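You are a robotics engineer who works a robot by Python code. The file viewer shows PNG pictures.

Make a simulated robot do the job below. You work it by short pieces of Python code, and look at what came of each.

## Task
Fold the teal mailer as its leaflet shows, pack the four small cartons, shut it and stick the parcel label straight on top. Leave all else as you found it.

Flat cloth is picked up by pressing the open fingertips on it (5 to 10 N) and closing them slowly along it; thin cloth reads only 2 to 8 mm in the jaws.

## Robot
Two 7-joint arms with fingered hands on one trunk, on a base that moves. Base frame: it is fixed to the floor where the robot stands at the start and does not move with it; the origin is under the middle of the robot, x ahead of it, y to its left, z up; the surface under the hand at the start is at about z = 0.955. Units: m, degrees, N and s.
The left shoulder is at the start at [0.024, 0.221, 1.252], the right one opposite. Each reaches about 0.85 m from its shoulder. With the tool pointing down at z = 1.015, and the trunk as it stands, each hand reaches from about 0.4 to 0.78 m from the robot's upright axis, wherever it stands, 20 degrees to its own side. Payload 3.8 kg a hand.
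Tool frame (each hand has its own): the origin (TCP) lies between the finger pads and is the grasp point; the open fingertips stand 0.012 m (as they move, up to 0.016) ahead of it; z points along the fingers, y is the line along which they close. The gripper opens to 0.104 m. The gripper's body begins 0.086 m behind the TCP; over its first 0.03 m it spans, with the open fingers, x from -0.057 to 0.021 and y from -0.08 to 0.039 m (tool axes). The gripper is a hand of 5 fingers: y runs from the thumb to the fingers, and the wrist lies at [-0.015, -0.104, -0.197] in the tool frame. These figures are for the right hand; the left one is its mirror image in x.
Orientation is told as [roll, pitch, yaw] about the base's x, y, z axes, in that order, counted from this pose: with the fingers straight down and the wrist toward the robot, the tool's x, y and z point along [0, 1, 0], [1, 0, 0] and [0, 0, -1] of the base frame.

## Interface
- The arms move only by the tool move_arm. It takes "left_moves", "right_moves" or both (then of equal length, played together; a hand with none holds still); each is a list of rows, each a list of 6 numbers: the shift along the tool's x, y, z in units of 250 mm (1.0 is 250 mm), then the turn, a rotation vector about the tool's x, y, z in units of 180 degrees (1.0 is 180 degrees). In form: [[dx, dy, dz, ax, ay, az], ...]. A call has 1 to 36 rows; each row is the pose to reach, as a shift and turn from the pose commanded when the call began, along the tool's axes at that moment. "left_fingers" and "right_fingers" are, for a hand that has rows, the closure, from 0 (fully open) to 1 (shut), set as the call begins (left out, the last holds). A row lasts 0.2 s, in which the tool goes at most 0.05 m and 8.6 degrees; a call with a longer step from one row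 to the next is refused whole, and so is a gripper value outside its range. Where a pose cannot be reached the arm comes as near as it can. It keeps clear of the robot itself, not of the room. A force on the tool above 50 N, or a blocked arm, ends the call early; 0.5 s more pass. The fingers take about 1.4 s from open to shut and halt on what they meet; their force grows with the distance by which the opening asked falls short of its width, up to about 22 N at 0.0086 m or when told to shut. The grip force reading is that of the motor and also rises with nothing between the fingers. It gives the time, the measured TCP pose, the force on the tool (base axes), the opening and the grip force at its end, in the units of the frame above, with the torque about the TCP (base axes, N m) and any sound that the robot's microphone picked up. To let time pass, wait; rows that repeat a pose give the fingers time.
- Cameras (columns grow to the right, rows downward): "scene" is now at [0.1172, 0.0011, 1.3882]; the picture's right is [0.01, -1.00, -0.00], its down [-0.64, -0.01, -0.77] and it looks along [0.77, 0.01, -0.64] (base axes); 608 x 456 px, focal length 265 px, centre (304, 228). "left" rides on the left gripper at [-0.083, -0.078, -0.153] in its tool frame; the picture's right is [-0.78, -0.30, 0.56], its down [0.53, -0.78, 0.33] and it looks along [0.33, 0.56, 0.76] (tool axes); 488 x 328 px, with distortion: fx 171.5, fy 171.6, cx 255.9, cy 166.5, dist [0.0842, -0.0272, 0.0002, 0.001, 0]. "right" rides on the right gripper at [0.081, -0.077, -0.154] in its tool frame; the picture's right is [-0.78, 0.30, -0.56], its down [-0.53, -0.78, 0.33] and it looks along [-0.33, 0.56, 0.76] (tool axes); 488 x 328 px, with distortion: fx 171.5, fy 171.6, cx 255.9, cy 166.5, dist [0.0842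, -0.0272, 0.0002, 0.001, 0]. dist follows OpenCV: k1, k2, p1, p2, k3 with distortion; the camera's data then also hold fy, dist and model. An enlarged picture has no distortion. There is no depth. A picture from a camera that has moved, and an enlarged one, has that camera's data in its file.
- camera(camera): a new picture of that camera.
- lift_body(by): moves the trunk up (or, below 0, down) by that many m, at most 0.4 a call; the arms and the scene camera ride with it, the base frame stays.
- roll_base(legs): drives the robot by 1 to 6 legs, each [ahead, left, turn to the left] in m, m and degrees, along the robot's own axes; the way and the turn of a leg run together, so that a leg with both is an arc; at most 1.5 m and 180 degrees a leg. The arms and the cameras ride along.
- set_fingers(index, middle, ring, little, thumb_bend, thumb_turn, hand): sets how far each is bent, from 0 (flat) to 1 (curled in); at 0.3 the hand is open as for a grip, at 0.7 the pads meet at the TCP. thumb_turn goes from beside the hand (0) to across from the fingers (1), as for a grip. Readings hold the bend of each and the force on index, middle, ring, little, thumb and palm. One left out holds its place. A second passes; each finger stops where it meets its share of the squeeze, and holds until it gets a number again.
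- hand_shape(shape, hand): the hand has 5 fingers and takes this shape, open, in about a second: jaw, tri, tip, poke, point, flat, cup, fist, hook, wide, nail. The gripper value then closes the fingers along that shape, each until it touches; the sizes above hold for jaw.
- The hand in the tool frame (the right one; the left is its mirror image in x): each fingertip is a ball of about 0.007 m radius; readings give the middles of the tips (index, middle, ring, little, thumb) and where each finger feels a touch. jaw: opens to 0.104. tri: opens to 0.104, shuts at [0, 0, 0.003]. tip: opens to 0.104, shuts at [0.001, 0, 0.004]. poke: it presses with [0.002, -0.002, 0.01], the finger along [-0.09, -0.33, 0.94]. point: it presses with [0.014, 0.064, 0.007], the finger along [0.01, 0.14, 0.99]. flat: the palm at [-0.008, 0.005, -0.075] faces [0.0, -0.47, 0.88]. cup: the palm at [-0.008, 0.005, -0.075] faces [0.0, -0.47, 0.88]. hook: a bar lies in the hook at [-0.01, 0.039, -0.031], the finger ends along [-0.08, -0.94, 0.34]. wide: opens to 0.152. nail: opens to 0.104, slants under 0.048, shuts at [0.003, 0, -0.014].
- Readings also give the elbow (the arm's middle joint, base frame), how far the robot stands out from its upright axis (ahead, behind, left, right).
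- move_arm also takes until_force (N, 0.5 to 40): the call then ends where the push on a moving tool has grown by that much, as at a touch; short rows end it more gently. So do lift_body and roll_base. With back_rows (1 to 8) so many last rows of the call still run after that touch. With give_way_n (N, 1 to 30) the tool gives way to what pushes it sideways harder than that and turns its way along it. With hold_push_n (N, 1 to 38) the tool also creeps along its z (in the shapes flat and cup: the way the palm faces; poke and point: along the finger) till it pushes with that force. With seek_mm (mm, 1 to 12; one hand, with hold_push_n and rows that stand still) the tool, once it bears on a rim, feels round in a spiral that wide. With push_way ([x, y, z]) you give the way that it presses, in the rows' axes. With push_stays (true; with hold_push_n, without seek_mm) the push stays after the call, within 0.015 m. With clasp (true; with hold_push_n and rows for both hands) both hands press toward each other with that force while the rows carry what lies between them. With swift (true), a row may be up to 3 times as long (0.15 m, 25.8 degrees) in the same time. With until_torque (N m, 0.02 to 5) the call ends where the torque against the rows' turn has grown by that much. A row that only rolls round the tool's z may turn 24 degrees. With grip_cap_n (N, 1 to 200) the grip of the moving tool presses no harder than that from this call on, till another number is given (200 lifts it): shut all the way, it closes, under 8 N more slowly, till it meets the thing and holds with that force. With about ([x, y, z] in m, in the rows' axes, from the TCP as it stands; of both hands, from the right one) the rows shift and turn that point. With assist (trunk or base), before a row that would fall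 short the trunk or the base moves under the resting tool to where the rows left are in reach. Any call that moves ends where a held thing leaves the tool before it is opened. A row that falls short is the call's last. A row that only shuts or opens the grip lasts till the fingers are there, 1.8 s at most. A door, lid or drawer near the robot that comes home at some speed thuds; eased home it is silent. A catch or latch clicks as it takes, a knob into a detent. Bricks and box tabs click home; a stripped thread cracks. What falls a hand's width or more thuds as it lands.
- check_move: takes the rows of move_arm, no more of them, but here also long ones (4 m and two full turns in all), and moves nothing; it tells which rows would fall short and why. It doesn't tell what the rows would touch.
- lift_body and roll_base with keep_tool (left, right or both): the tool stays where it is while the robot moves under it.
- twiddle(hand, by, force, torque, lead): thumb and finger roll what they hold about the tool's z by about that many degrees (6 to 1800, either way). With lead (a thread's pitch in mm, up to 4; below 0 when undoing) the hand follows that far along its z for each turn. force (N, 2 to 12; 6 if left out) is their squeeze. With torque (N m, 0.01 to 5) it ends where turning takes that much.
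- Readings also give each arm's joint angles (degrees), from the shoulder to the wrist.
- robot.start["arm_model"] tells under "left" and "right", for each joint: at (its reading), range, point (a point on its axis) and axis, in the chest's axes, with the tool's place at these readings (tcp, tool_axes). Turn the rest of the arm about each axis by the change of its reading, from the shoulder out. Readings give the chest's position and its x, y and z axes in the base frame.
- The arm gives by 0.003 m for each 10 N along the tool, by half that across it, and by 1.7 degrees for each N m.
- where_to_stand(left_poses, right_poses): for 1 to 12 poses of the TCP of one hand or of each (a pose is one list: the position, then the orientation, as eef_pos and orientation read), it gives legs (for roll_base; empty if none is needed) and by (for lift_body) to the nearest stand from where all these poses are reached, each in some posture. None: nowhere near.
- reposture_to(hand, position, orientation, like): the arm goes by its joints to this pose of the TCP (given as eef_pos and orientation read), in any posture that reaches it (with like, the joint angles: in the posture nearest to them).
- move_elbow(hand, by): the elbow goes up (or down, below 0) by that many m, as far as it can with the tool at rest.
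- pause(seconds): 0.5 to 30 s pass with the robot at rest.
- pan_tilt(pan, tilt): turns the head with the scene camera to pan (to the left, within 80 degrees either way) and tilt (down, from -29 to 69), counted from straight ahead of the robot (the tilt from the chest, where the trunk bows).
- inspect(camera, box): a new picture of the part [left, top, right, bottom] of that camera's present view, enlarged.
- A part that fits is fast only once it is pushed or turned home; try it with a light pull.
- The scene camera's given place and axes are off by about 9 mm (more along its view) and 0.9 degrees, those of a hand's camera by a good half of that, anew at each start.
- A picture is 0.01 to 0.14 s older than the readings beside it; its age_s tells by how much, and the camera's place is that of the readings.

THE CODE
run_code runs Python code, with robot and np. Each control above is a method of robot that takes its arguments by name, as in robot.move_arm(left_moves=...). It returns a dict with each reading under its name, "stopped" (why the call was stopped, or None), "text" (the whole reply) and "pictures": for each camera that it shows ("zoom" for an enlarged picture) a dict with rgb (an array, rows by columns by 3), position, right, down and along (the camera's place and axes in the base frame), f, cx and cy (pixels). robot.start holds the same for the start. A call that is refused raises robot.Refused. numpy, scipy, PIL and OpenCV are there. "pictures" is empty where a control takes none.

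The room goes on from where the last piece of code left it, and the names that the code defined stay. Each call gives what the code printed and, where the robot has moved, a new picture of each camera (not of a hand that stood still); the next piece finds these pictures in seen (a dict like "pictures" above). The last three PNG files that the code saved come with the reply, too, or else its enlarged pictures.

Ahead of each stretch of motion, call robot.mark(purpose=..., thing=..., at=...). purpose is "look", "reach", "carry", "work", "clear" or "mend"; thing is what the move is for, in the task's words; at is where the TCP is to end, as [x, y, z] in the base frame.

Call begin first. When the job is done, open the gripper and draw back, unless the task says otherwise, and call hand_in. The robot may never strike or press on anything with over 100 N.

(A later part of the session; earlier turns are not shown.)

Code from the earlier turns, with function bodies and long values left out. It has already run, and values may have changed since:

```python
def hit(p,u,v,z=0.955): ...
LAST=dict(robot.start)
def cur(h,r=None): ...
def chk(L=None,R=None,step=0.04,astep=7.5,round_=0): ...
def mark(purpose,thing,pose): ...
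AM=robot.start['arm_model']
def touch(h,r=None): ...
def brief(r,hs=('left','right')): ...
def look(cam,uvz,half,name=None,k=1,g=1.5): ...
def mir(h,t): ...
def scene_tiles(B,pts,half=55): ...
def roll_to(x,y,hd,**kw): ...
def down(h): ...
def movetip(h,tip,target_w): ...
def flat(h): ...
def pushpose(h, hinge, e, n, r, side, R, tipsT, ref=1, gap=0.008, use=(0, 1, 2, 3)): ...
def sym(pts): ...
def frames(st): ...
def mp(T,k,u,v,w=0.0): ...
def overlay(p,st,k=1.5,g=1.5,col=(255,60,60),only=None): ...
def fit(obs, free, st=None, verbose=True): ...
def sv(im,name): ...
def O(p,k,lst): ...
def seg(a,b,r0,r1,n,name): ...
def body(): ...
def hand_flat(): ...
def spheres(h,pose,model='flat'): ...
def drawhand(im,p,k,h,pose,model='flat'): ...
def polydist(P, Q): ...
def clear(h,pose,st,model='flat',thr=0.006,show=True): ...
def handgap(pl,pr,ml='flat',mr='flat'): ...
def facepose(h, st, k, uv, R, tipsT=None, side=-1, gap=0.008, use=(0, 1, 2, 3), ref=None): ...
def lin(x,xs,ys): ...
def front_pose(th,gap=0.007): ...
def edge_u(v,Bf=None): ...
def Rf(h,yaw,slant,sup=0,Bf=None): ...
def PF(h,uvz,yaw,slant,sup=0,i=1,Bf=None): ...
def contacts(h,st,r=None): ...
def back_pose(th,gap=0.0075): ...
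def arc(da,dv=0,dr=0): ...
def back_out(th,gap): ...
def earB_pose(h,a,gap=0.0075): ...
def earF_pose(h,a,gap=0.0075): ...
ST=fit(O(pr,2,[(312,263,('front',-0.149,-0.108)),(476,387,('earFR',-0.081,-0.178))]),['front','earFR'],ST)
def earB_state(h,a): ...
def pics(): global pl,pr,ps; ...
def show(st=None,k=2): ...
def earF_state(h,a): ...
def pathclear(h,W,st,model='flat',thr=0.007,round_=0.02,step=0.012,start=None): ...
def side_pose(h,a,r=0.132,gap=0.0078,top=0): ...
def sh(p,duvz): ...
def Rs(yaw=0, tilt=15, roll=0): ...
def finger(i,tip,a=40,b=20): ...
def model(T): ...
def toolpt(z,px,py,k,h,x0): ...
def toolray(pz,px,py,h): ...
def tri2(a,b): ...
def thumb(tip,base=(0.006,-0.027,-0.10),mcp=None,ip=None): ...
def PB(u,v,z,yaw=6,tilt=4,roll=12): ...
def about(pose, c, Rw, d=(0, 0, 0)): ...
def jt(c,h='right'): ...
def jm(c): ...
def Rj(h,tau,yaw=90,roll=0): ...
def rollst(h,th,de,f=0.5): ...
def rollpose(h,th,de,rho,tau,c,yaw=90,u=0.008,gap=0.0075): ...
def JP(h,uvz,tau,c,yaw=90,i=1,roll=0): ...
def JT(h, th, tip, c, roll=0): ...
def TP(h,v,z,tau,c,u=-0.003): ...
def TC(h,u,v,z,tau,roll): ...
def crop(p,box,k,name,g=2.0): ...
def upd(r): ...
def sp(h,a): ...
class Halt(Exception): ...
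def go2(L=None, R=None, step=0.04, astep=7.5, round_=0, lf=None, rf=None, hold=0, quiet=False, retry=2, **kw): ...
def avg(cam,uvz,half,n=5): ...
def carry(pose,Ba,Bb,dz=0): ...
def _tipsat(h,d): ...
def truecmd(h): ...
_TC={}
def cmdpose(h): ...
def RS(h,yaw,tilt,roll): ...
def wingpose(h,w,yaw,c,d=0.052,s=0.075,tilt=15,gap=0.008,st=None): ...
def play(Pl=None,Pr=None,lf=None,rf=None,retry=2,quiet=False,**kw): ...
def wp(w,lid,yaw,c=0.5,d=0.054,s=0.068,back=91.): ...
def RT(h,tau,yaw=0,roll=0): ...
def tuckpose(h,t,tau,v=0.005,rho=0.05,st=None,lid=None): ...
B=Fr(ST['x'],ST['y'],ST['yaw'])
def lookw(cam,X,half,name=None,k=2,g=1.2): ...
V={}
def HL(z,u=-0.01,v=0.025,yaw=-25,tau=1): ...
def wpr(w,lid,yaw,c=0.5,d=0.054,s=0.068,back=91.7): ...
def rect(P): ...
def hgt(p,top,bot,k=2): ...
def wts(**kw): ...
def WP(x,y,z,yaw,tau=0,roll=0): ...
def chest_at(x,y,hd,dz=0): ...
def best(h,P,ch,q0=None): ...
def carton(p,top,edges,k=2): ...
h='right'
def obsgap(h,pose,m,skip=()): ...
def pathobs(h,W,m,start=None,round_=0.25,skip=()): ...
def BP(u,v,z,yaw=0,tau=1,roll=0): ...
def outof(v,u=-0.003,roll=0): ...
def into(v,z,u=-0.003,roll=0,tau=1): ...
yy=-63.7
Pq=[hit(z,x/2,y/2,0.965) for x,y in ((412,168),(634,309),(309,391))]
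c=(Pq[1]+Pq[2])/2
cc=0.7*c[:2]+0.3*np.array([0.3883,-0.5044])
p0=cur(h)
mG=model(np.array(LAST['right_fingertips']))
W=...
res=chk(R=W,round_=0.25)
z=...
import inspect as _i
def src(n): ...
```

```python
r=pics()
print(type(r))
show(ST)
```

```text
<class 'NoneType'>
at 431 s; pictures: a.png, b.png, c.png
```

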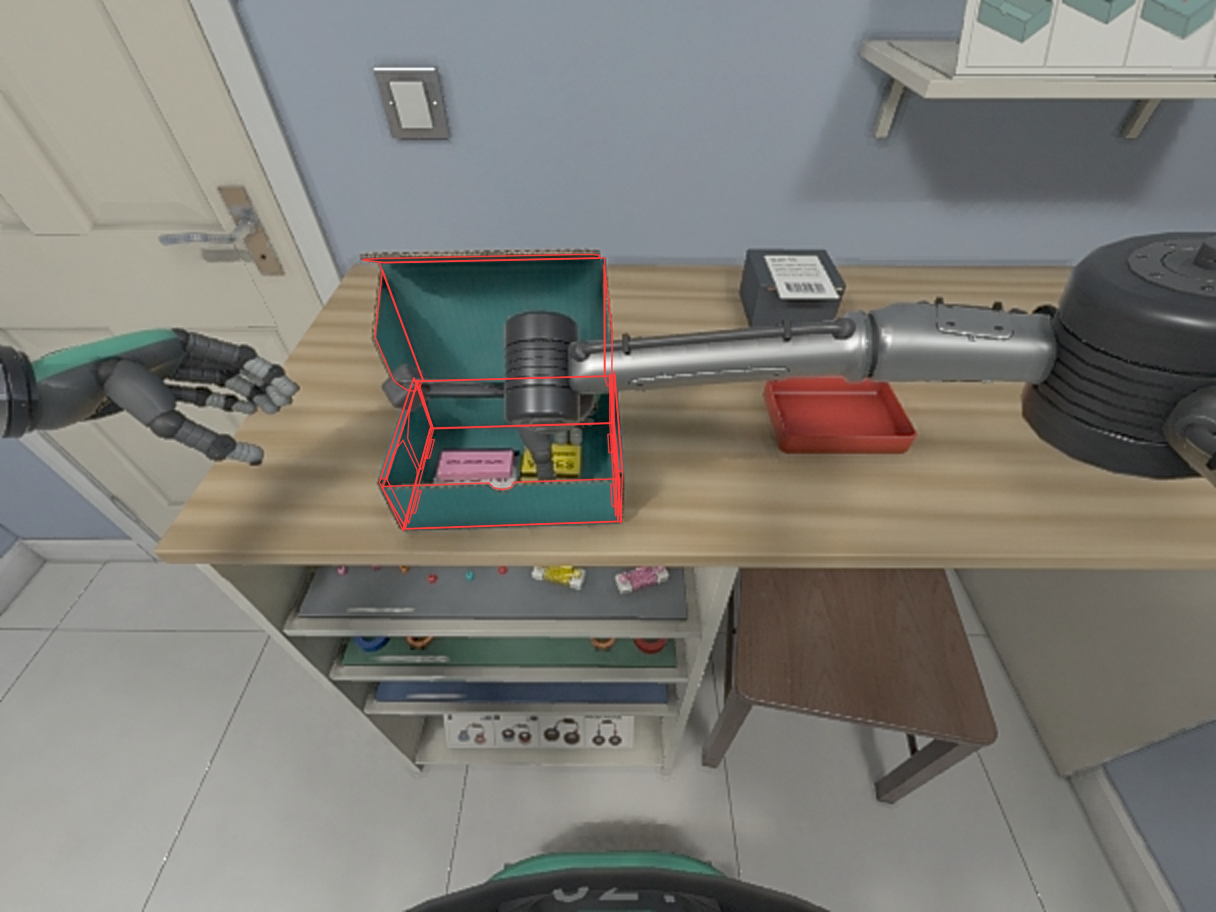

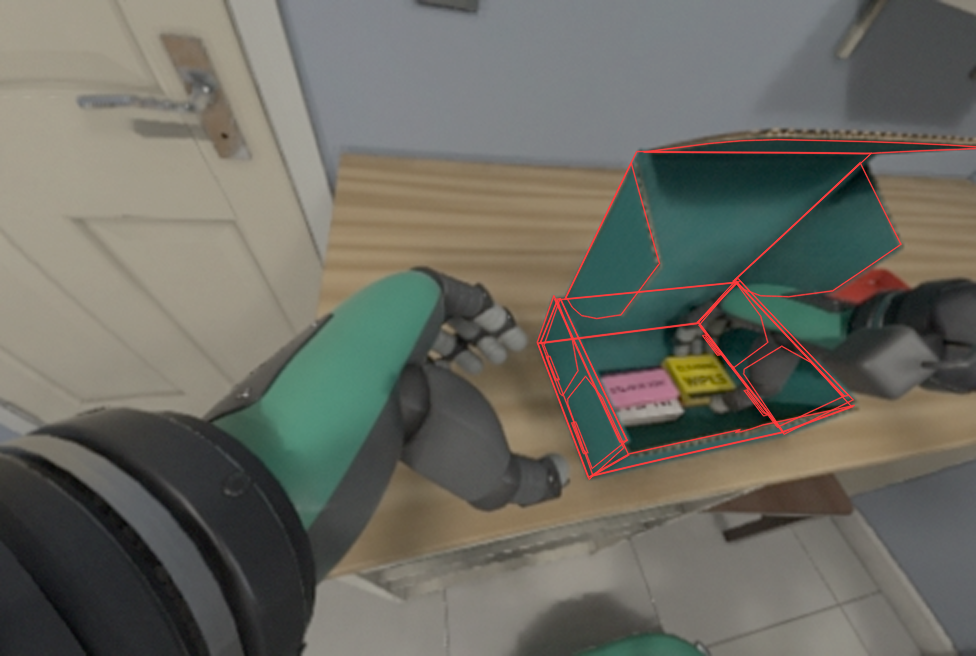

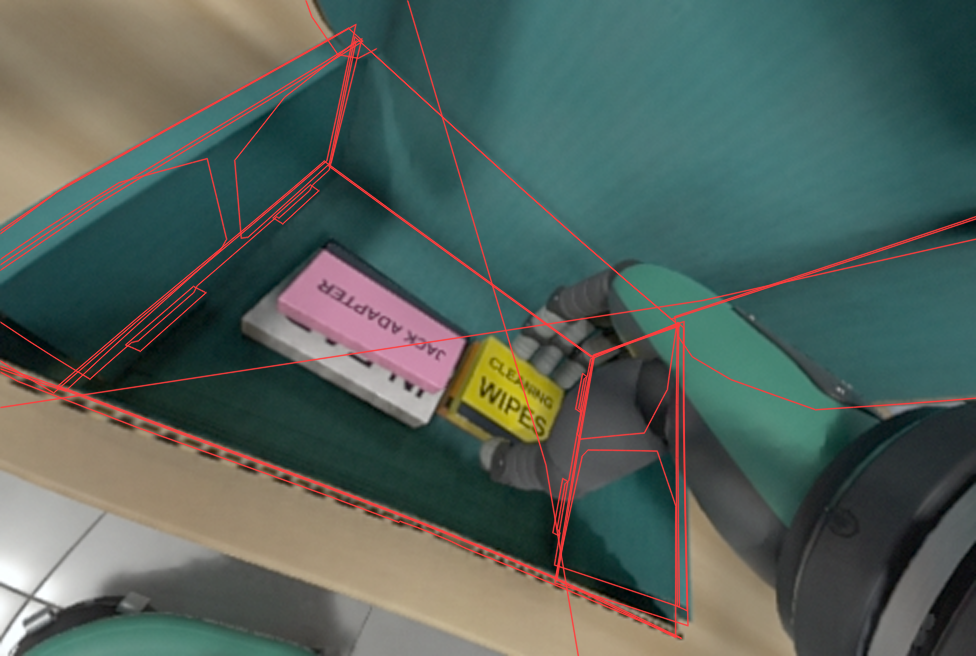

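```python
CJ=0.42
def closepose(phi,t,tau,v=0.028,rho=0.047,c=CJ,off=0.008,back=None,st=None):
    st=dict(st or ST,lid=phi,tuck=t)
    if back is not None: st['back']=back
    T=frames(st); X=mp(T,'tuck',0.2925+rho,v,-off); R=RT('right',tau)
    return (X-R@jt(c)[4],R),st
SEQC=[(3,56,2),(16,58,4),(22,70,7),(28,85,11),(36,96,15),(50,102,20),(60,103,24),(66,101,25)]
for phi,t,tau in SEQC:
    p,s=closepose(phi,t,tau); T=frames(s)
    print(phi,t,tau,'TCP',B.l(p[0]).round(3),'tip',B.l(mp(T,'tuck',0.361,0,0)).round(4),'E',B.l(mp(T,'lid',0.2925,0,0)).round(3))
    clear('right',p,s,jm(CJ),thr=0.012)
print('front top',B.l(mp(frames(ST),'front',-0.149,0.05,0)).round(4), 'hinge',B.l(mp(frames(ST),'lid',0.1485,0.05,0)).round(4))
LB=(B.w((0.035,0.085,0.055)),RS('left',35,25,0))
for s in (ST,dict(ST,lid=45,tuck=100),dict(ST,lid=88,tuck=90)):
    clear('left',LB,s,jm(0),thr=0.015)
print([B.l(LB[0]+LB[1]@t_).round(3) for t_ in jt(0,'left')])
for phi,t,tau in SEQC[-3:]:
    p,s=closepose(phi,t,tau); print(handgap(LB,p,jm(0),jm(CJ)))
```

```text
3 56 2 TCP [0.06  0.028 0.254] tip [-0.001   0.      0.2533] E [0.059 0.    0.22 ]
    tuck/thumb -1 [0.339, 0.028, -0.008]
16 58 4 TCP [0.021 0.028 0.238] tip [-0.0396 -0.      0.2302] E [ 0.027 -0.     0.214]
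    tuck/thumb -1 [0.339, 0.028, -0.008]
22 70 7 TCP [0.003 0.028 0.22 ] tip [-0.0556 -0.      0.2035] E [ 0.013 -0.     0.208]
    tuck/thumb -1 [0.339, 0.028, -0.008]
28 85 11 TCP [-0.01   0.028  0.198] tip [-0.0628  0.      0.1725] E [-0.001  0.     0.201]
    tuck/thumb -1 [0.339, 0.028, -0.008]
36 96 15 TCP [-0.02   0.028  0.176] tip [-0.0667 -0.      0.1426] E [-0.017  0.     0.19 ]
    tuck/thumb -1 [0.339, 0.028, -0.008]
50 102 20 TCP [-0.035  0.028  0.142] tip [-0.0723 -0.      0.1038] E [-0.042 -0.     0.165]
    lid/index 8  lid/ring 10  lid/middle 7  tuck/thumb -1 [0.34, 0.028, -0.008]
60 103 24 TCP [-0.042  0.028  0.119] tip [-0.0737 -0.      0.0782] E [-0.056 -0.     0.144]
    lid/index 3  lid/ring 6  lid/middle 3  tuck/thumb -1 [0.339, 0.028, -0.008]
66 101 25 TCP [-0.046  0.028  0.104] tip [-0.0754 -0.      0.0634] E [-0.062 -0.     0.131]
    front/thumb 0 [-0.158, 0.028, 0.002] lid/index -1 [0.239, 0.034, -0.007] lid/ring 2  lid/middle -2 [0.239, 0.017, -0.006] tuck/thumb -1 [0.34, 0.028, -0.008]
front top [-0.0804  0.05    0.0768] hinge [0.0712 0.05   0.0766]
    back/index 1 [0.131, 0.047, -0.009] back/ring 10  back/middle 4  lid/index 9  earFL/thumb 1 [-0.121, 0.171, -0.01] earBL/index 15  earBL/thumb 8  sideL/index 10  sideL/thumb -2 [-0.015, 0.163, -0.007] stripL/index 13  stripL/thumb 12  innerL/index 13  innerL/thumb 4  wingL/index 12 
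    back/index 1 [0.131, 0.047, -0.009] back/ring 10  back/middle 4  lid/index 9  earFL/thumb 1 [-0.121, 0.171, -0.01] earBL/index 15  earBL/thumb 8  sideL/index 10  sideL/thumb -2 [-0.015, 0.163, -0.007] stripL/index 13  stripL/thumb 12  innerL/index 13  innerL/thumb 4  wingL/index 15 
    back/index 1 [0.131, 0.047, -0.009] back/ring 10  back/middle 4  lid/index 9  earFL/thumb 1 [-0.121, 0.171, -0.01] earBL/index 15  earBL/thumb 8  sideL/index 10  sideL/thumb -2 [-0.015, 0.163, -0.007] stripL/index 13  stripL/thumb 12  innerL/index 13  innerL/thumb 4  wingL/thumb 9 
[array([0.08 , 0.047, 0.059]), array([0.084, 0.052, 0.043]), array([0.091, 0.06 , 0.03 ]), array([0.102, 0.081, 0.024]), array([-0.015,  0.118,  0.054])]
(0.108, 'index', 'index')
(0.099, 'thumb', 'index')
(0.09, 'thumb', 'index')
at 431 s; pictures: none, as the robot has not moved
```

```python
LB=(B.w((0.0375,0.0895,0.056)),RS('left',35,25,0))
WL=[(B.w((0.0,0.19,0.105)),RS('left',15,37,0)),(B.w((0.052,0.145,0.068)),RS('left',32,27,0)),(B.w((0.046,0.105,0.058)),RS('left',35,25,0)),LB]
print('left'); pathclear('left',WL,ST,jm(0),thr=0.006,round_=0.25)
P0,s0=closepose(3,56,2,off=0.022)
print(B.l(P0[0]))
WR=[BP(-0.004,-0.0375,0.06),BP(-0.012,-0.036,0.097),BP(-0.075,-0.025,0.125),BP(-0.098,0.0,0.21),BP(-0.07,0.02,0.295,tau=2),BP(0.01,0.028,0.297,tau=2),BP(0.055,0.028,0.285,tau=2),P0]
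print('right'); pathclear('right',WR,ST,jm(CJ),thr=0.012,round_=0.25)
chk(WL,WR,round_=0.25)
pathobs('right',WR,jm(CJ))
chk(None,WR+[closepose(*a)[0] for a in SEQC],round_=0.25)
```

```text
left
16 [0.037 0.09  0.056] {'back/index': 3, 'earFL/thumb': 5, 'sideL/thumb': 2}
[0.0665 0.028  0.2658]
right
0 [-0.004 -0.038  0.04 ] {'back/middle': 9, 'lid/middle': 8, 'wingR/palm': 7, 'wingR/little': 8}
1 [-0.004 -0.037  0.052] {'lid/middle': 7, 'wingR/palm': 7, 'wingR/little': 8}
2 [-0.005 -0.037  0.064] {'lid/middle': 7, 'wingR/palm': 7, 'wingR/little': 8}
3 [-0.007 -0.037  0.076] {'lid/middle': 8, 'wingR/palm': 8, 'wingR/little': 8}
4 [-0.011 -0.036  0.087] {'lid/middle': 11, 'wingR/palm': 9, 'wingR/little': 9}
5 [-0.019 -0.035  0.096] {'wingR/palm': 11, 'wingR/little': 11}
12 rows: every row is in reach
left fingertips at the last pose, as now bent (base frame): [[0.507, 0.196, 1.015], [0.513, 0.202, 1.0], [0.518, 0.209, 0.987], [0.531, 0.223, 0.978], [0.448, 0.246, 1.01]]
right fingertips at the last pose, as now bent (base frame): [[0.534, 0.167, 1.218], [0.533, 0.151, 1.219], [0.531, 0.134, 1.221], [0.548, 0.118, 1.235], [0.473, 0.165, 1.217]]
38 {}
17 rows: every row is in reach
right fingertips at the last pose, as now bent (base frame): [[0.421, 0.171, 1.067], [0.42, 0.155, 1.067], [0.417, 0.138, 1.069], [0.427, 0.123, 1.089], [0.366, 0.169, 1.042]]
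at 431 s; pictures: scene
```

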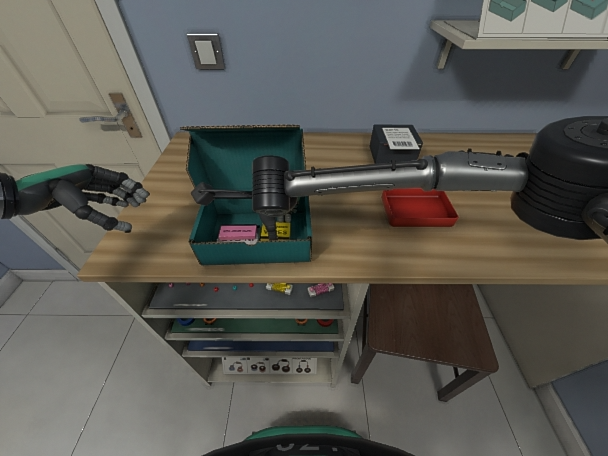

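```python
mark('clear','yellow carton',BP(-0.012,-0.036,0.097))
c0=cmdpose('right')
up=(c0[0]+np.array([0,0,0.001]),c0[1])
go2(R=[up],rf=CJ,hold=2,grip_cap_n=200)
print(LAST['right_opening'],LAST['right_finger forces'])
assert max(LAST['right_finger forces'])<0.8
mark('reach','tuck flap of the lid',P0)
r=go2(WL,WR,step=0.035,round_=0.25,lf=0)
show(ST)
```

```text
right t 431.8 box [-0.0028 -0.0372  0.0295] ori [-0.2, -0.6, -2.5] F [-0.6  1.   0.5] ff [0.1, 0.0, 0.0, 0.0, 0.1, 0.0] op 0.0607 q [90.2, 15.9, -100.4, 97.9, 47.8, -76.2, 89.2]
0.0607 [0.1, 0.0, 0.0, 0.0, 0.1, 0.0]
left t 435.2 box [0.0375 0.088  0.055 ] ori [-64.7, -0.1, -37.2] F [0.6 0.1 0.2] ff [0.2, 0.1, 0.0, 0.1, 0.1, 0.0] op 0.0998 q [59.7, 45.8, -63.5, 56.4, 142.6, -73.4, -21.5]
right t 435.2 box [0.0602 0.0255 0.27  ] ori [0.1, -2.3, -2.0] F [-0.4 -0.5 -0.1] ff [0.0, 0.0, 0.0, 0.1, 0.0, 0.0] op 0.0605 q [107.9, -1.6, -82.5, 66.2, 65.6, -86.1, 65.0]
at 435 s; pictures: scene, right, left, a.png, b.png, c.png
```

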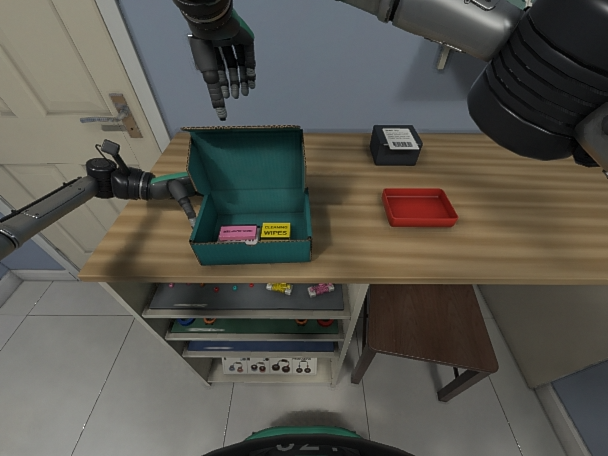

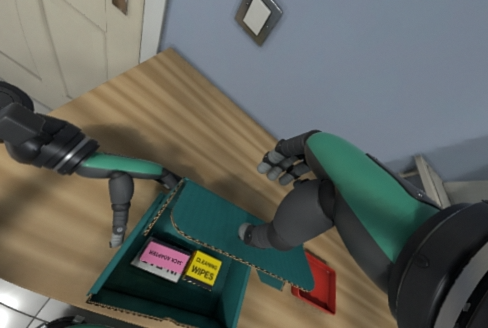

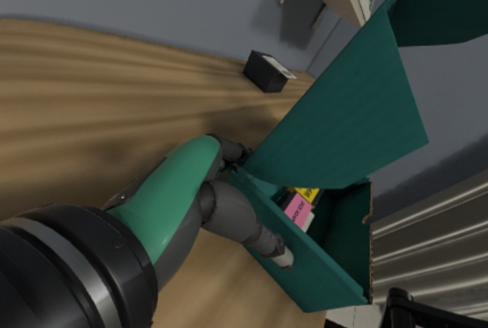

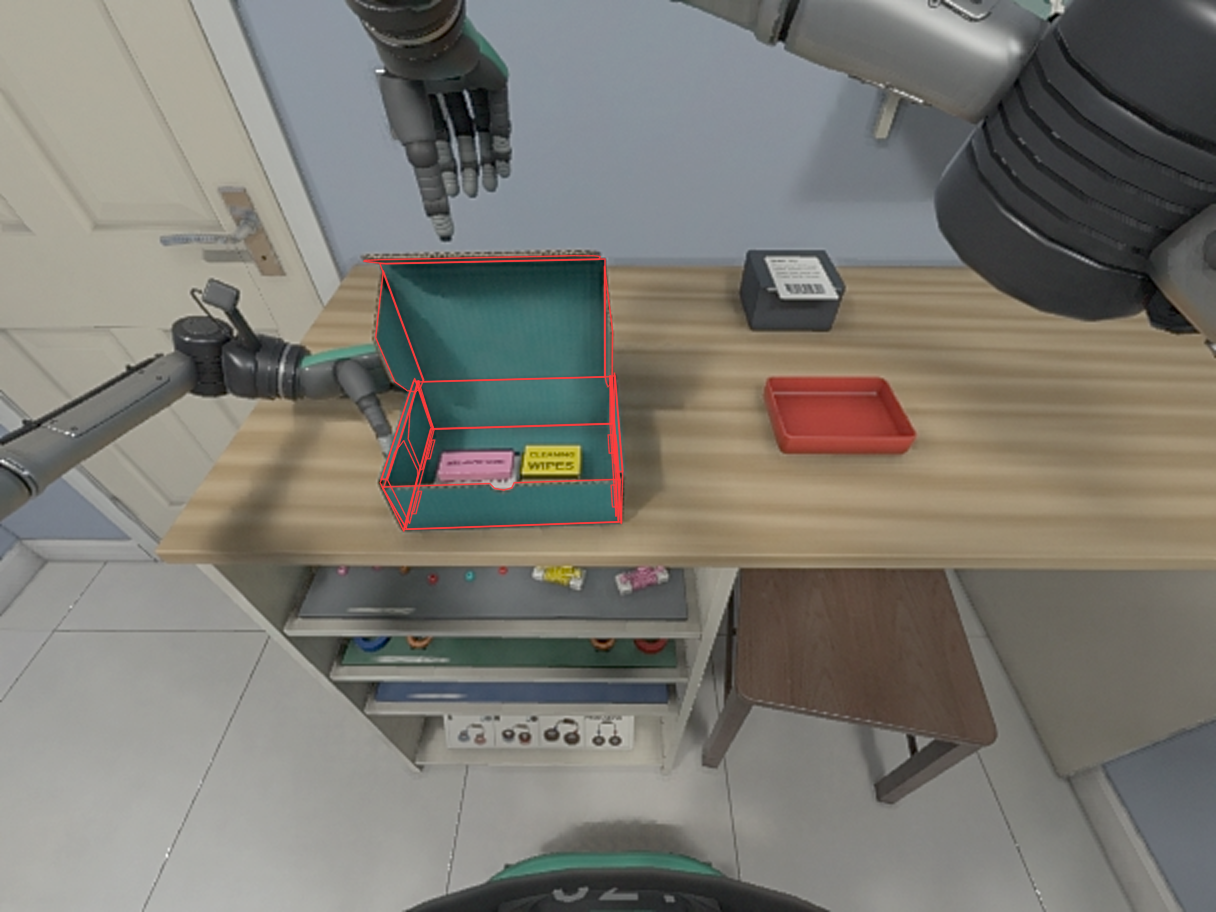

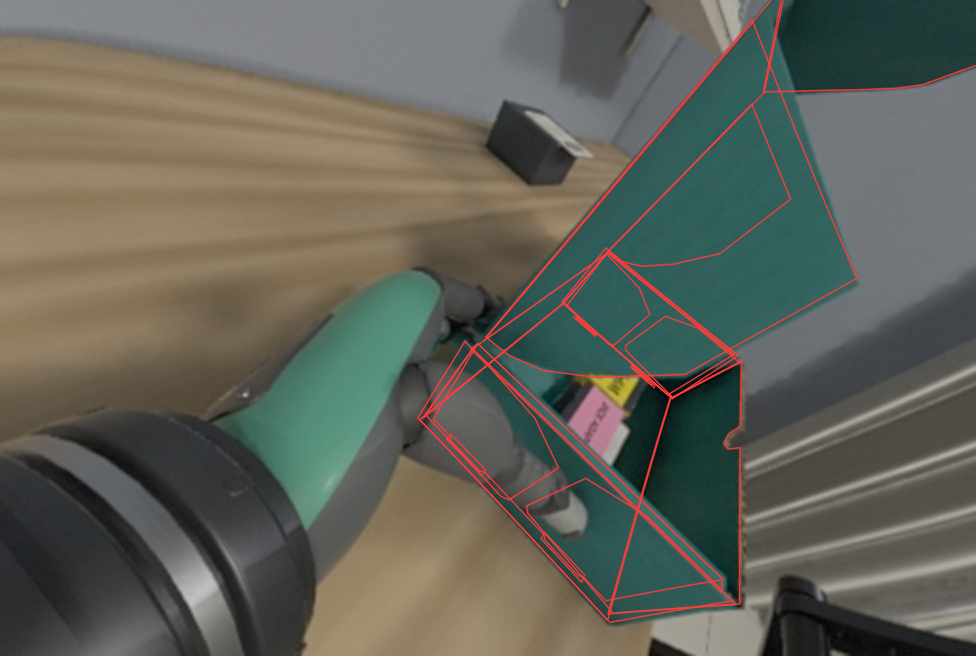

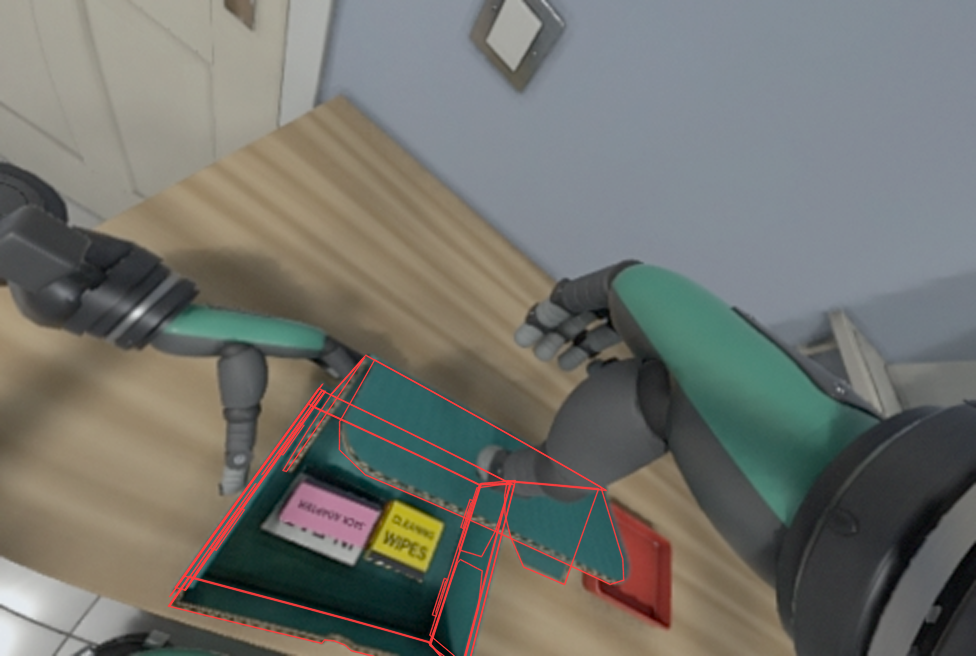

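```python
print(LAST['text'][-1500:])
r=robot.camera(camera='right'); print(r['text'][-1200:])
print(AM['right']['range'])
print(B.l(cmdpose('right')[0]))
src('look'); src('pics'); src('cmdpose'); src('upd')
```

```text
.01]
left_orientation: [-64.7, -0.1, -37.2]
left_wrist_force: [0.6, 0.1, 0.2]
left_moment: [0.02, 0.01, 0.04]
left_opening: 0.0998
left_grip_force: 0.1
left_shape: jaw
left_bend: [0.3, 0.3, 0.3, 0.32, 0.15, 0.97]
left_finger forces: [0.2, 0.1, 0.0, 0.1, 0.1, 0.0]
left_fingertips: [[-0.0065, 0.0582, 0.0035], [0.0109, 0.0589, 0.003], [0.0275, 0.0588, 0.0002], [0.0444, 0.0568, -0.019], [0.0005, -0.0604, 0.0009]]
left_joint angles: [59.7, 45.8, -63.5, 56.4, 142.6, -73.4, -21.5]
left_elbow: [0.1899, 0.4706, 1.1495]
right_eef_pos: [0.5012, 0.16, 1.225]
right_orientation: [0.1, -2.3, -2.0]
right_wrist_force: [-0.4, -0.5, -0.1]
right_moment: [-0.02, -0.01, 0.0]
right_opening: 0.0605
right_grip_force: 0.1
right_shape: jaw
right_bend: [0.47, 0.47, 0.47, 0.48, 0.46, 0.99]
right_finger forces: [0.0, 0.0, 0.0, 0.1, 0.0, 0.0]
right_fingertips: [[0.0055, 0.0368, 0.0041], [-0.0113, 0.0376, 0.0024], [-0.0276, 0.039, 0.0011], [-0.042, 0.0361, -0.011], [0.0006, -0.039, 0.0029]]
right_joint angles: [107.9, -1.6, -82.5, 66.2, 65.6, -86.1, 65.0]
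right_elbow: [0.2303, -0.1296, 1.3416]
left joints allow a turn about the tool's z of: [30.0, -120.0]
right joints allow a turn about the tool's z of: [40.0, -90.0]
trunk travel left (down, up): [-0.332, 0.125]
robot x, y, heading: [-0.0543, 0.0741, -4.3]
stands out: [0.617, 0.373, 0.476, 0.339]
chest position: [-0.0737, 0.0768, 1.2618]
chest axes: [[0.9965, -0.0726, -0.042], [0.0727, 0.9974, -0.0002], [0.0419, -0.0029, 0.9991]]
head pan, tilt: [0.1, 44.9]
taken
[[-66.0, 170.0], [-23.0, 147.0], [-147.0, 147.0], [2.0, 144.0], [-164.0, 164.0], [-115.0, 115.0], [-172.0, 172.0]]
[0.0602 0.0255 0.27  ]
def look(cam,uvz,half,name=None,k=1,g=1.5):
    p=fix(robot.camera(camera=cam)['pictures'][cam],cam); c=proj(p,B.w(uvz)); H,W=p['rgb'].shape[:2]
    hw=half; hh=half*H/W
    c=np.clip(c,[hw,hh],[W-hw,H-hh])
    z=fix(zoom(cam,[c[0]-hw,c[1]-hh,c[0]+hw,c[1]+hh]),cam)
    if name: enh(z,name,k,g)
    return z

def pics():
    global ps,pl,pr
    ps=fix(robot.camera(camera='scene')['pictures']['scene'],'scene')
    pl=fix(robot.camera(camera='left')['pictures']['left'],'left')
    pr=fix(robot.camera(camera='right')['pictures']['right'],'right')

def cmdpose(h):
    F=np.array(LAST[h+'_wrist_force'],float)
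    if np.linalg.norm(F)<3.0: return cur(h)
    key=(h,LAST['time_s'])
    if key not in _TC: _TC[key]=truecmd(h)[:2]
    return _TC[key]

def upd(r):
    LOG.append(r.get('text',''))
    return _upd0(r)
at 435 s; pictures: none, as the robot has not moved
```

```python
p=robot.camera(camera='right')['pictures']['right']
pp,RR=cur('right')
print(np.array(p['position']), pp+RR@np.array([0.081,-0.077,-0.154]))
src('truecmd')
print(B.l(truecmd('right')[0]), B.l(truecmd('left')[0]))
zz1=look('scene',(0.03,-0.1,0.13),55); overlay(zz1,ST) if False else None
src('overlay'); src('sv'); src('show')
```

```text
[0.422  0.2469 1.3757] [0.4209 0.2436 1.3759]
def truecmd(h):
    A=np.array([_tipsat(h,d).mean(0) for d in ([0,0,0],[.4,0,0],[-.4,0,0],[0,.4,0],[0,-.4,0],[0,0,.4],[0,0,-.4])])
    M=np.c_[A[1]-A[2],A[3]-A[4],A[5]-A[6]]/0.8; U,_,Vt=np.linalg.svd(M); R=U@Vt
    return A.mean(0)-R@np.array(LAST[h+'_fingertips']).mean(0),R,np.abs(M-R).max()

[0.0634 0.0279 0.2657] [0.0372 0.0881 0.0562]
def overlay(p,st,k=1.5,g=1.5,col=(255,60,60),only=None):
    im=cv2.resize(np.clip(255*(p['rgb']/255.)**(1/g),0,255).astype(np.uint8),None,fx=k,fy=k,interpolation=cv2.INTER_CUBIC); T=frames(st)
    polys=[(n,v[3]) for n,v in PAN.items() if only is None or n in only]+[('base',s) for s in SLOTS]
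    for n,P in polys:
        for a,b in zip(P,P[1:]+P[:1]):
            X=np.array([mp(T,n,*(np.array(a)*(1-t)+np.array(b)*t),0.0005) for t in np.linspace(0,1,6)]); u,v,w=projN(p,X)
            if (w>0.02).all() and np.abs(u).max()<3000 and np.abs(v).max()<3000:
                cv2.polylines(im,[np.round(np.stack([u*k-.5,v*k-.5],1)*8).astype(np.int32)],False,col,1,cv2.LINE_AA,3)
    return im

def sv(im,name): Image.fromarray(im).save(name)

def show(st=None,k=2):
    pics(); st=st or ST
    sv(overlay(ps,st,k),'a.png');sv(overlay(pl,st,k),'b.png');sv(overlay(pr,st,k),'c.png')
at 435 s; pictures: scene, 1254_zoom.png
```

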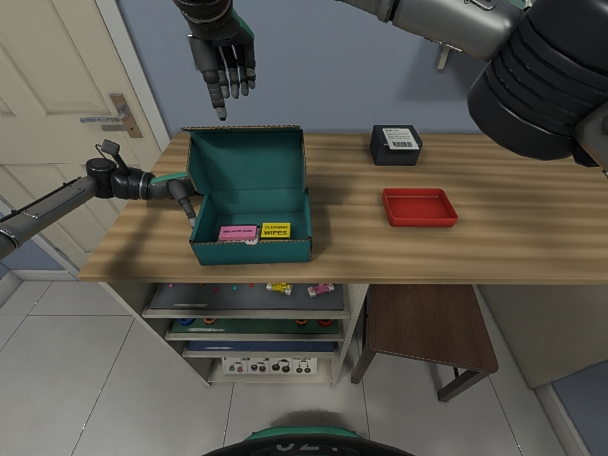

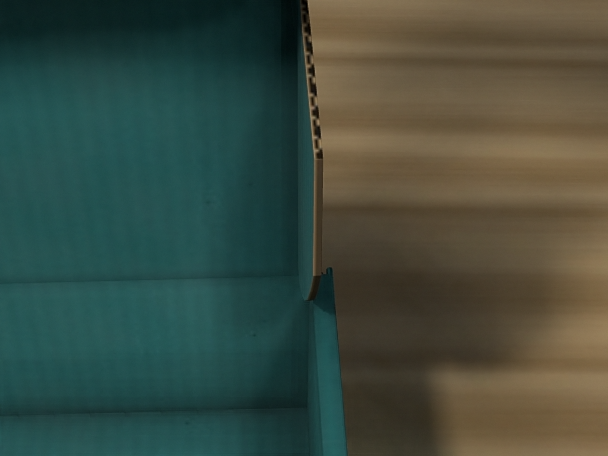

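```python
def cmdpose(h):
    key=(h,LAST['time_s'])
    if key not in _TC: _TC[key]=truecmd(h)[:2]
    return _TC[key]
Wc=[closepose(3,56,2,off=0.007)[0]]+[closepose(*a,off=0.0065)[0] for a in SEQC[1:5]]
mark('work','lid and tuck flap',Wc[-1])
r=go2(R=Wc,step=0.012,round_=0.25,until_force=14)
brief(r)
s=dict(ST,lid=36,tuck=96)
contacts('right',s); contacts('left',s)
show(s)
```

```text
right t 440.9 box [-0.0198  0.0292  0.1757] ori [0.1, -14.8, -2.0] F [-1.5  0.4  2.8] ff [0.0, 0.0, 0.0, 0.0, 3.3, 0.0] op 0.059 q [103.1, 6.3, -93.8, 100.6, 48.4, -88.2, 94.3]
   touch [None, None, None, None, [0.0004, -0.0349, 0.0079]]
left t 440.9 box [0.0372 0.089  0.0537] ori [-64.7, -0.1, -37.2] F [ 1.9  0.2 -0.2] ff [0.5, 0.0, 0.1, 0.0, 0.1, 0.1] op 0.1001 q [59.5, 45.5, -63.5, 55.9, 142.6, -73.6, -21.8]
   touch [[-0.0069, 0.054, 0.0066], None, None, None, None]
right t 440.9 box [-0.0198  0.0292  0.1757] ori [0.1, -14.8, -2.0] F [-1.5  0.4  2.8] ff [0.0, 0.0, 0.0, 0.0, 3.3, 0.0] op 0.059 q [103.1, 6.3, -93.8, 100.6, 48.4, -88.2, 94.3]
   touch [None, None, None, None, [0.0004, -0.0349, 0.0079]]
   right 4 3.3 N at box [-0.052  0.03   0.159] near tuck [ 0.339  0.03  -0.001] 0.0014
   left 0 0.5 N at box [0.076 0.051 0.057] near back [ 0.129  0.051 -0.004] 0.0044
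at 441 s; pictures: scene, right, a.png, b.png, c.png
```

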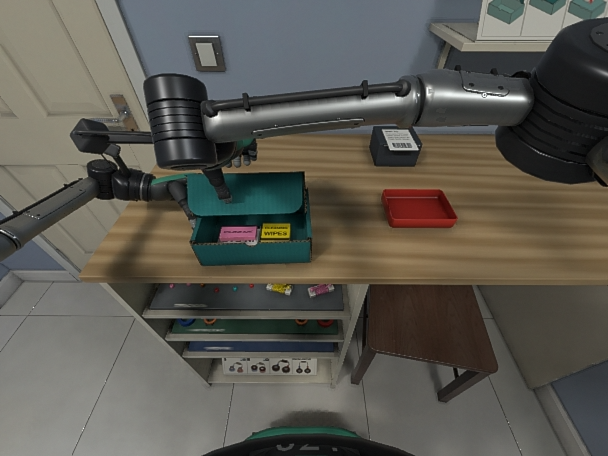

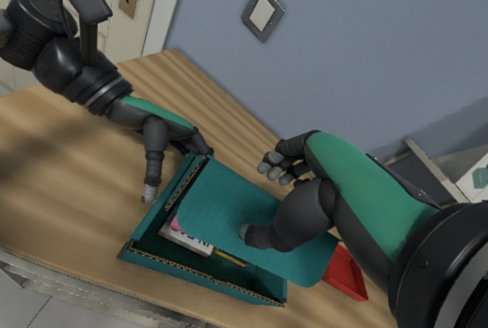

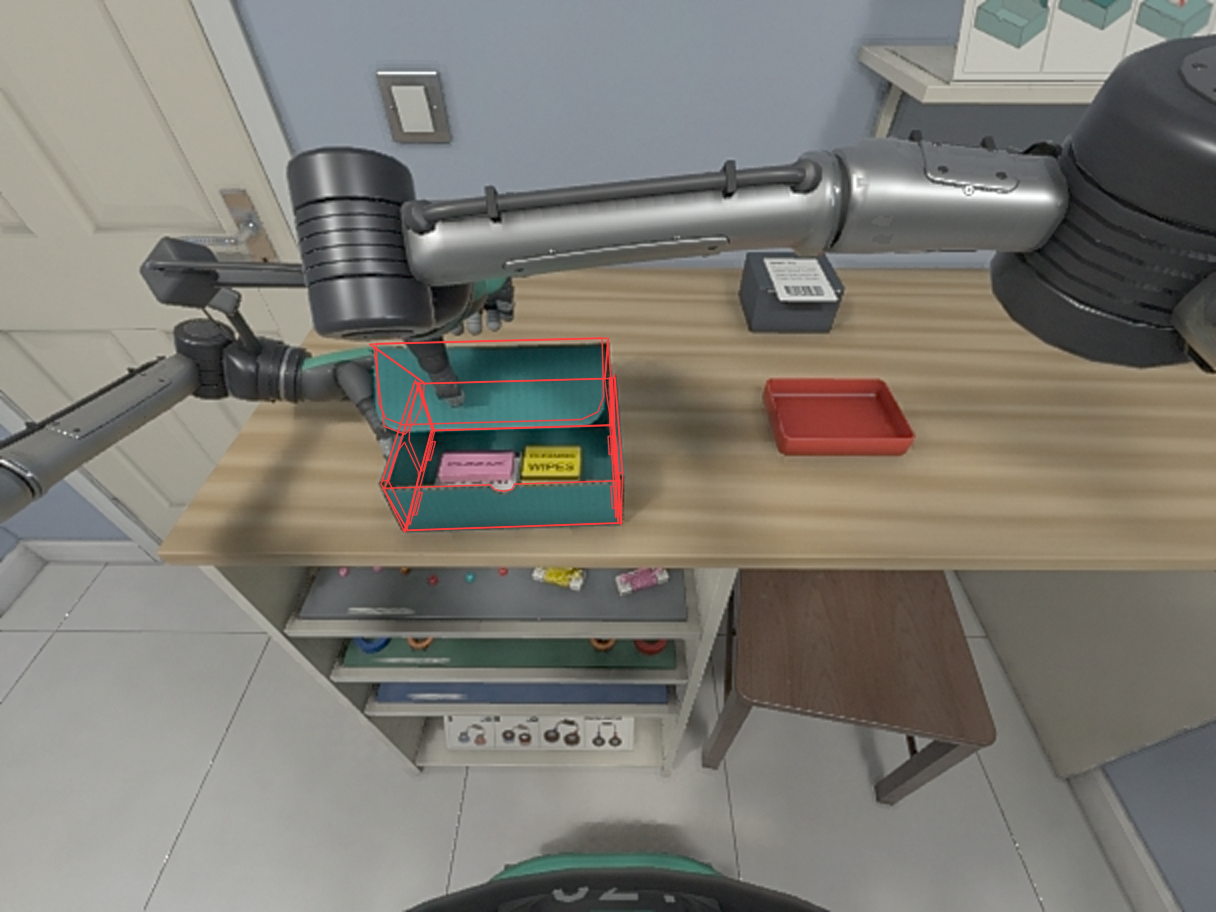

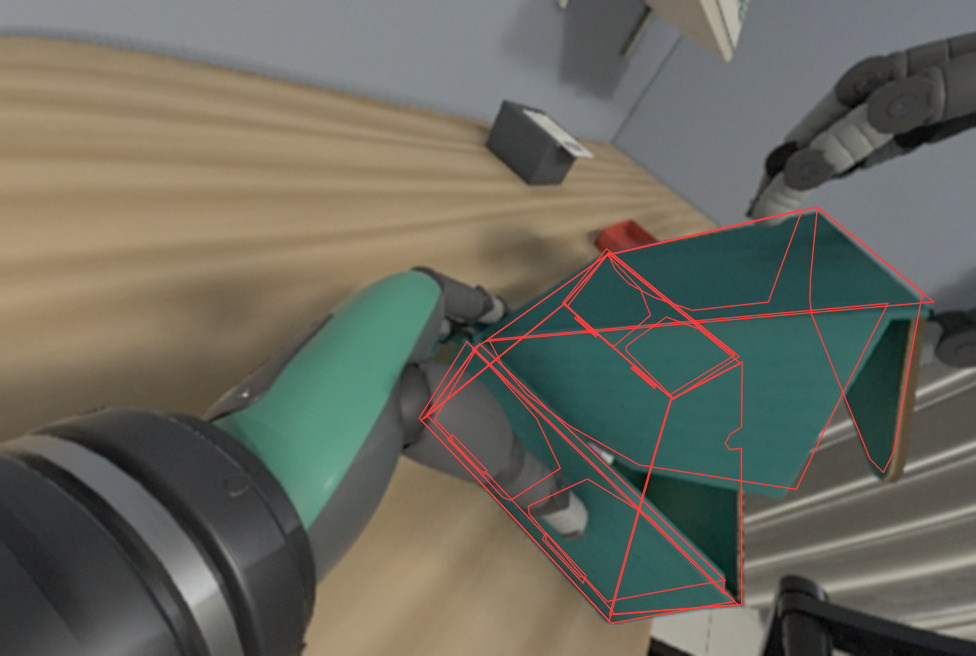

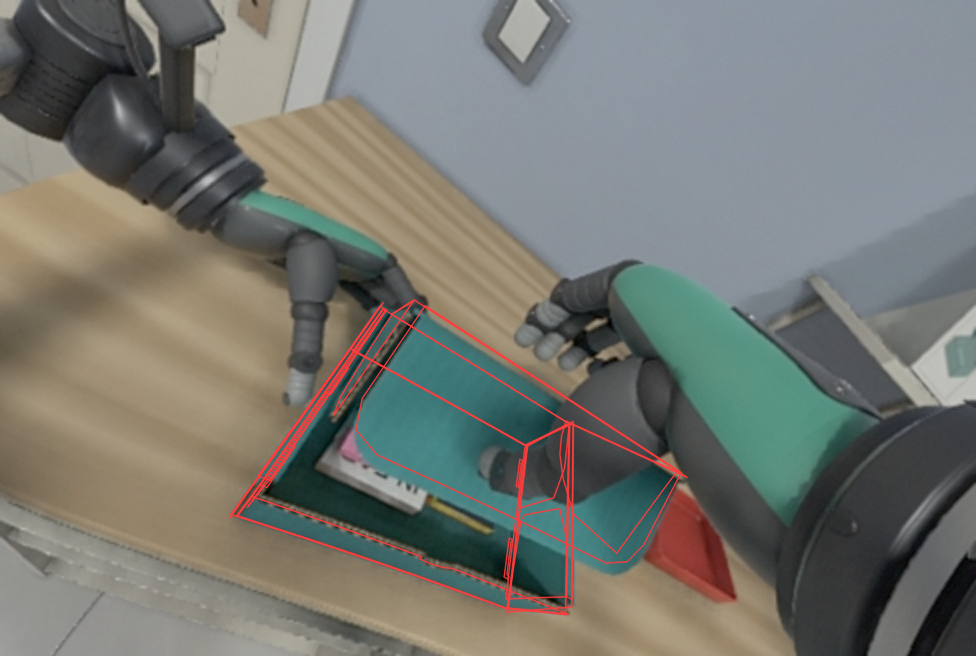

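```python
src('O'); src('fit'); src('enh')
zl=look('left',(-0.04,0.095,0.15),110); zr=look('right',(-0.06,0.0,0.13),120); zs=look('scene',(-0.03,-0.09,0.13),50)
s=dict(ST,lid=38,tuck=92)
sv(overlay(zl,s,2),'a.png');sv(overlay(zr,s,2),'b.png');sv(overlay(zs,s,1.6),'c.png')
```

```text
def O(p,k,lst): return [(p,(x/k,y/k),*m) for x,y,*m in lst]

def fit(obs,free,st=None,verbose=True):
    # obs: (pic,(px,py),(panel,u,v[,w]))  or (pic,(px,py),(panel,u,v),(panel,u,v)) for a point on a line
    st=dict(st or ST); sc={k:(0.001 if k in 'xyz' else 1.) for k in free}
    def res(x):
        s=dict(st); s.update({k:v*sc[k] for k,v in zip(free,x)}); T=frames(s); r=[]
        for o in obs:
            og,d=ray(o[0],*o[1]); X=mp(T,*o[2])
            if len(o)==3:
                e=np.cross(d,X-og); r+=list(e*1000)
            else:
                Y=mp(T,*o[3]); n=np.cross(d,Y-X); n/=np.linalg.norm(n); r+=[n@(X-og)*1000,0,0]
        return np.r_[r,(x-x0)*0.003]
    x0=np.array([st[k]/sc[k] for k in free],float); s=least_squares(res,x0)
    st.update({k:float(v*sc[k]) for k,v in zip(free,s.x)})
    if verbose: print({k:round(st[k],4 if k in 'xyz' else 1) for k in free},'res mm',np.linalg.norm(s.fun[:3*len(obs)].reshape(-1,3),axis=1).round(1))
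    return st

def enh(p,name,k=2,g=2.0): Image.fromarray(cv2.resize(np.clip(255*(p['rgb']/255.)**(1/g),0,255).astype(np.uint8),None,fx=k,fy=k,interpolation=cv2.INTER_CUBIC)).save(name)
at 441 s; pictures: a.png, b.png, c.png
```

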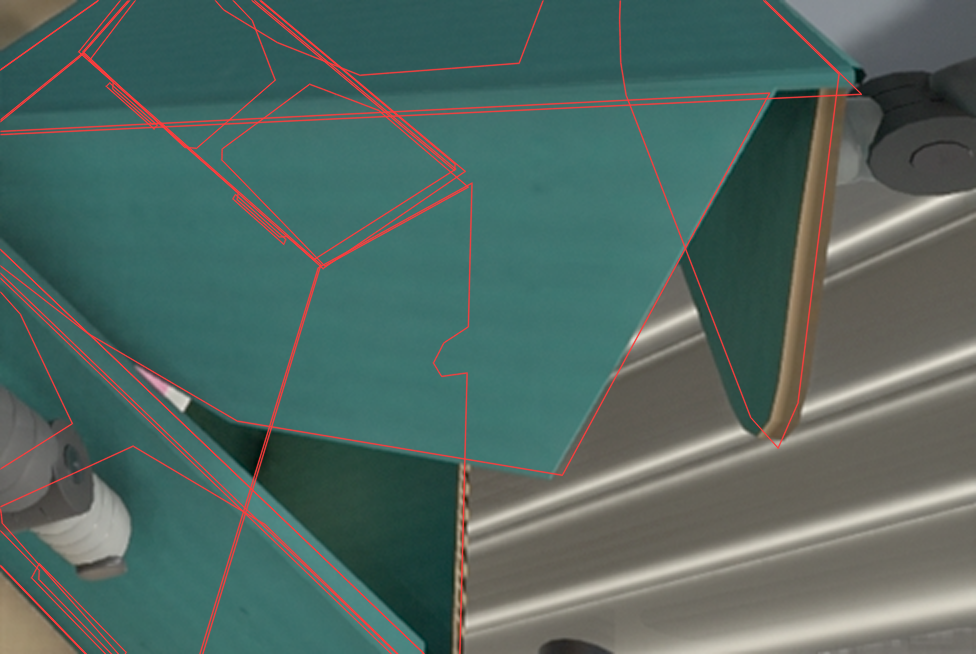

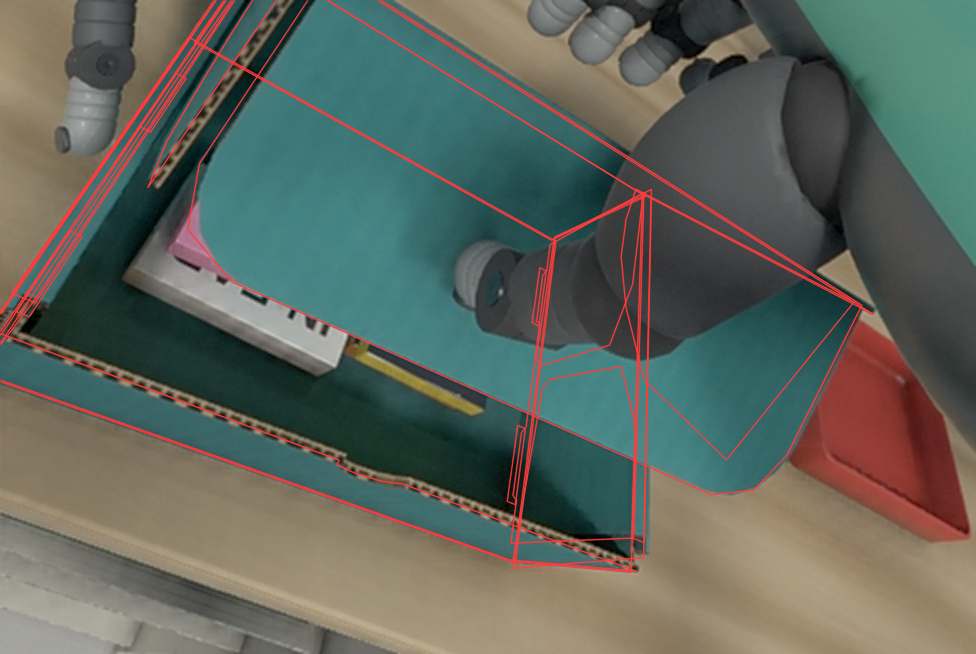

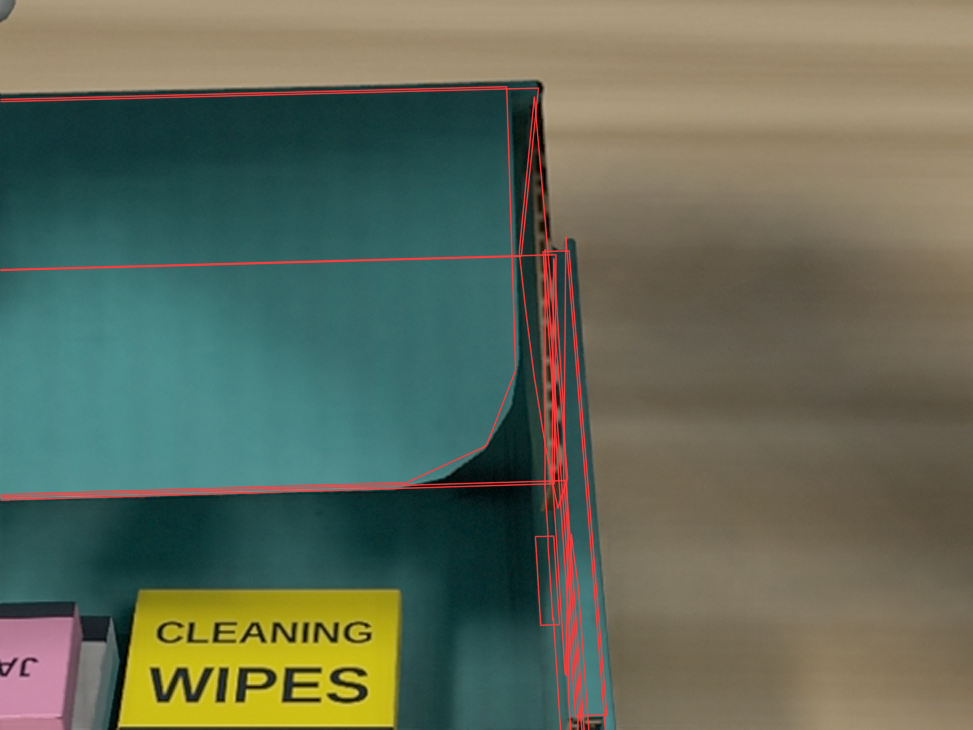

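```python
s=dict(ST,lid=38,tuck=92,wingR=89.5); contacts('right',s)
p,R=cur('right'); T=frames(s); X=p+R@np.array(LAST['right_fingertips'][4]); Q=(X-T['tuck'][:3,3])@T['tuck'][:3,:3]; print(Q, Q[0]-0.2925)
pc,Rc=cmdpose('right'); X=pc+Rc@jt(CJ)[4]; Q2=(X-T['tuck'][:3,3])@T['tuck'][:3,:3]; print(Q2,Q2[0]-0.2925)
print(B.l(mp(T,'tuck',0.361,0,0)))
for phi,t,tau in [(42,98,17),(48,103,20),(54,105,22),(59,105,24),(63,104,25)]:
    p,s_=closepose(phi,t,tau,rho=Q2[0]-0.2925,off=-Q2[2]); T=frames(s_)
    print(phi,t,tau,'TCP',B.l(p[0]).round(3),'tip',B.l(mp(T,'tuck',0.361,0,0)).round(4),'E',B.l(mp(T,'lid',0.2925,0,0)).round(3))
    clear('right',p,s_,jm(CJ),thr=0.012)
```

```text
right 4 3.3 N at box [-0.052  0.03   0.159] near tuck [0.334 0.03  0.   ] 0.0005
[ 0.3336  0.0295 -0.0056] 0.04108895333219065
[ 0.3348  0.028  -0.0044] 0.04229342579615336
[-0.0722  0.      0.1412]
42 98 17 TCP [-0.022  0.028  0.163] tip [-0.071  -0.      0.1263] E [-0.029 -0.     0.18 ]
    tuck/thumb -5 [0.335, 0.028, -0.004]
48 103 20 TCP [-0.027  0.028  0.149] tip [-0.0702 -0.      0.1083] E [-0.039 -0.     0.169]
    tuck/thumb -5 [0.335, 0.028, -0.004]
54 105 22 TCP [-0.032  0.028  0.135] tip [-0.0705 -0.      0.0925] E [-0.048 -0.     0.157]
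    lid/index 12  lid/middle 12  tuck/thumb -5 [0.335, 0.028, -0.004]
59 105 24 TCP [-0.035  0.028  0.124] tip [-0.0713  0.      0.0801] E [-0.055  0.     0.147]
    lid/index 10  lid/middle 9  tuck/thumb -5 [0.335, 0.028, -0.004]
63 104 25 TCP [-0.038  0.028  0.115] tip [-0.0724  0.      0.0704] E [-0.059 -0.     0.138]
    lid/index 7  lid/ring 10  lid/middle 7  tuck/thumb -5 [0.335, 0.028, -0.004]
at 441 s; pictures: scene
```

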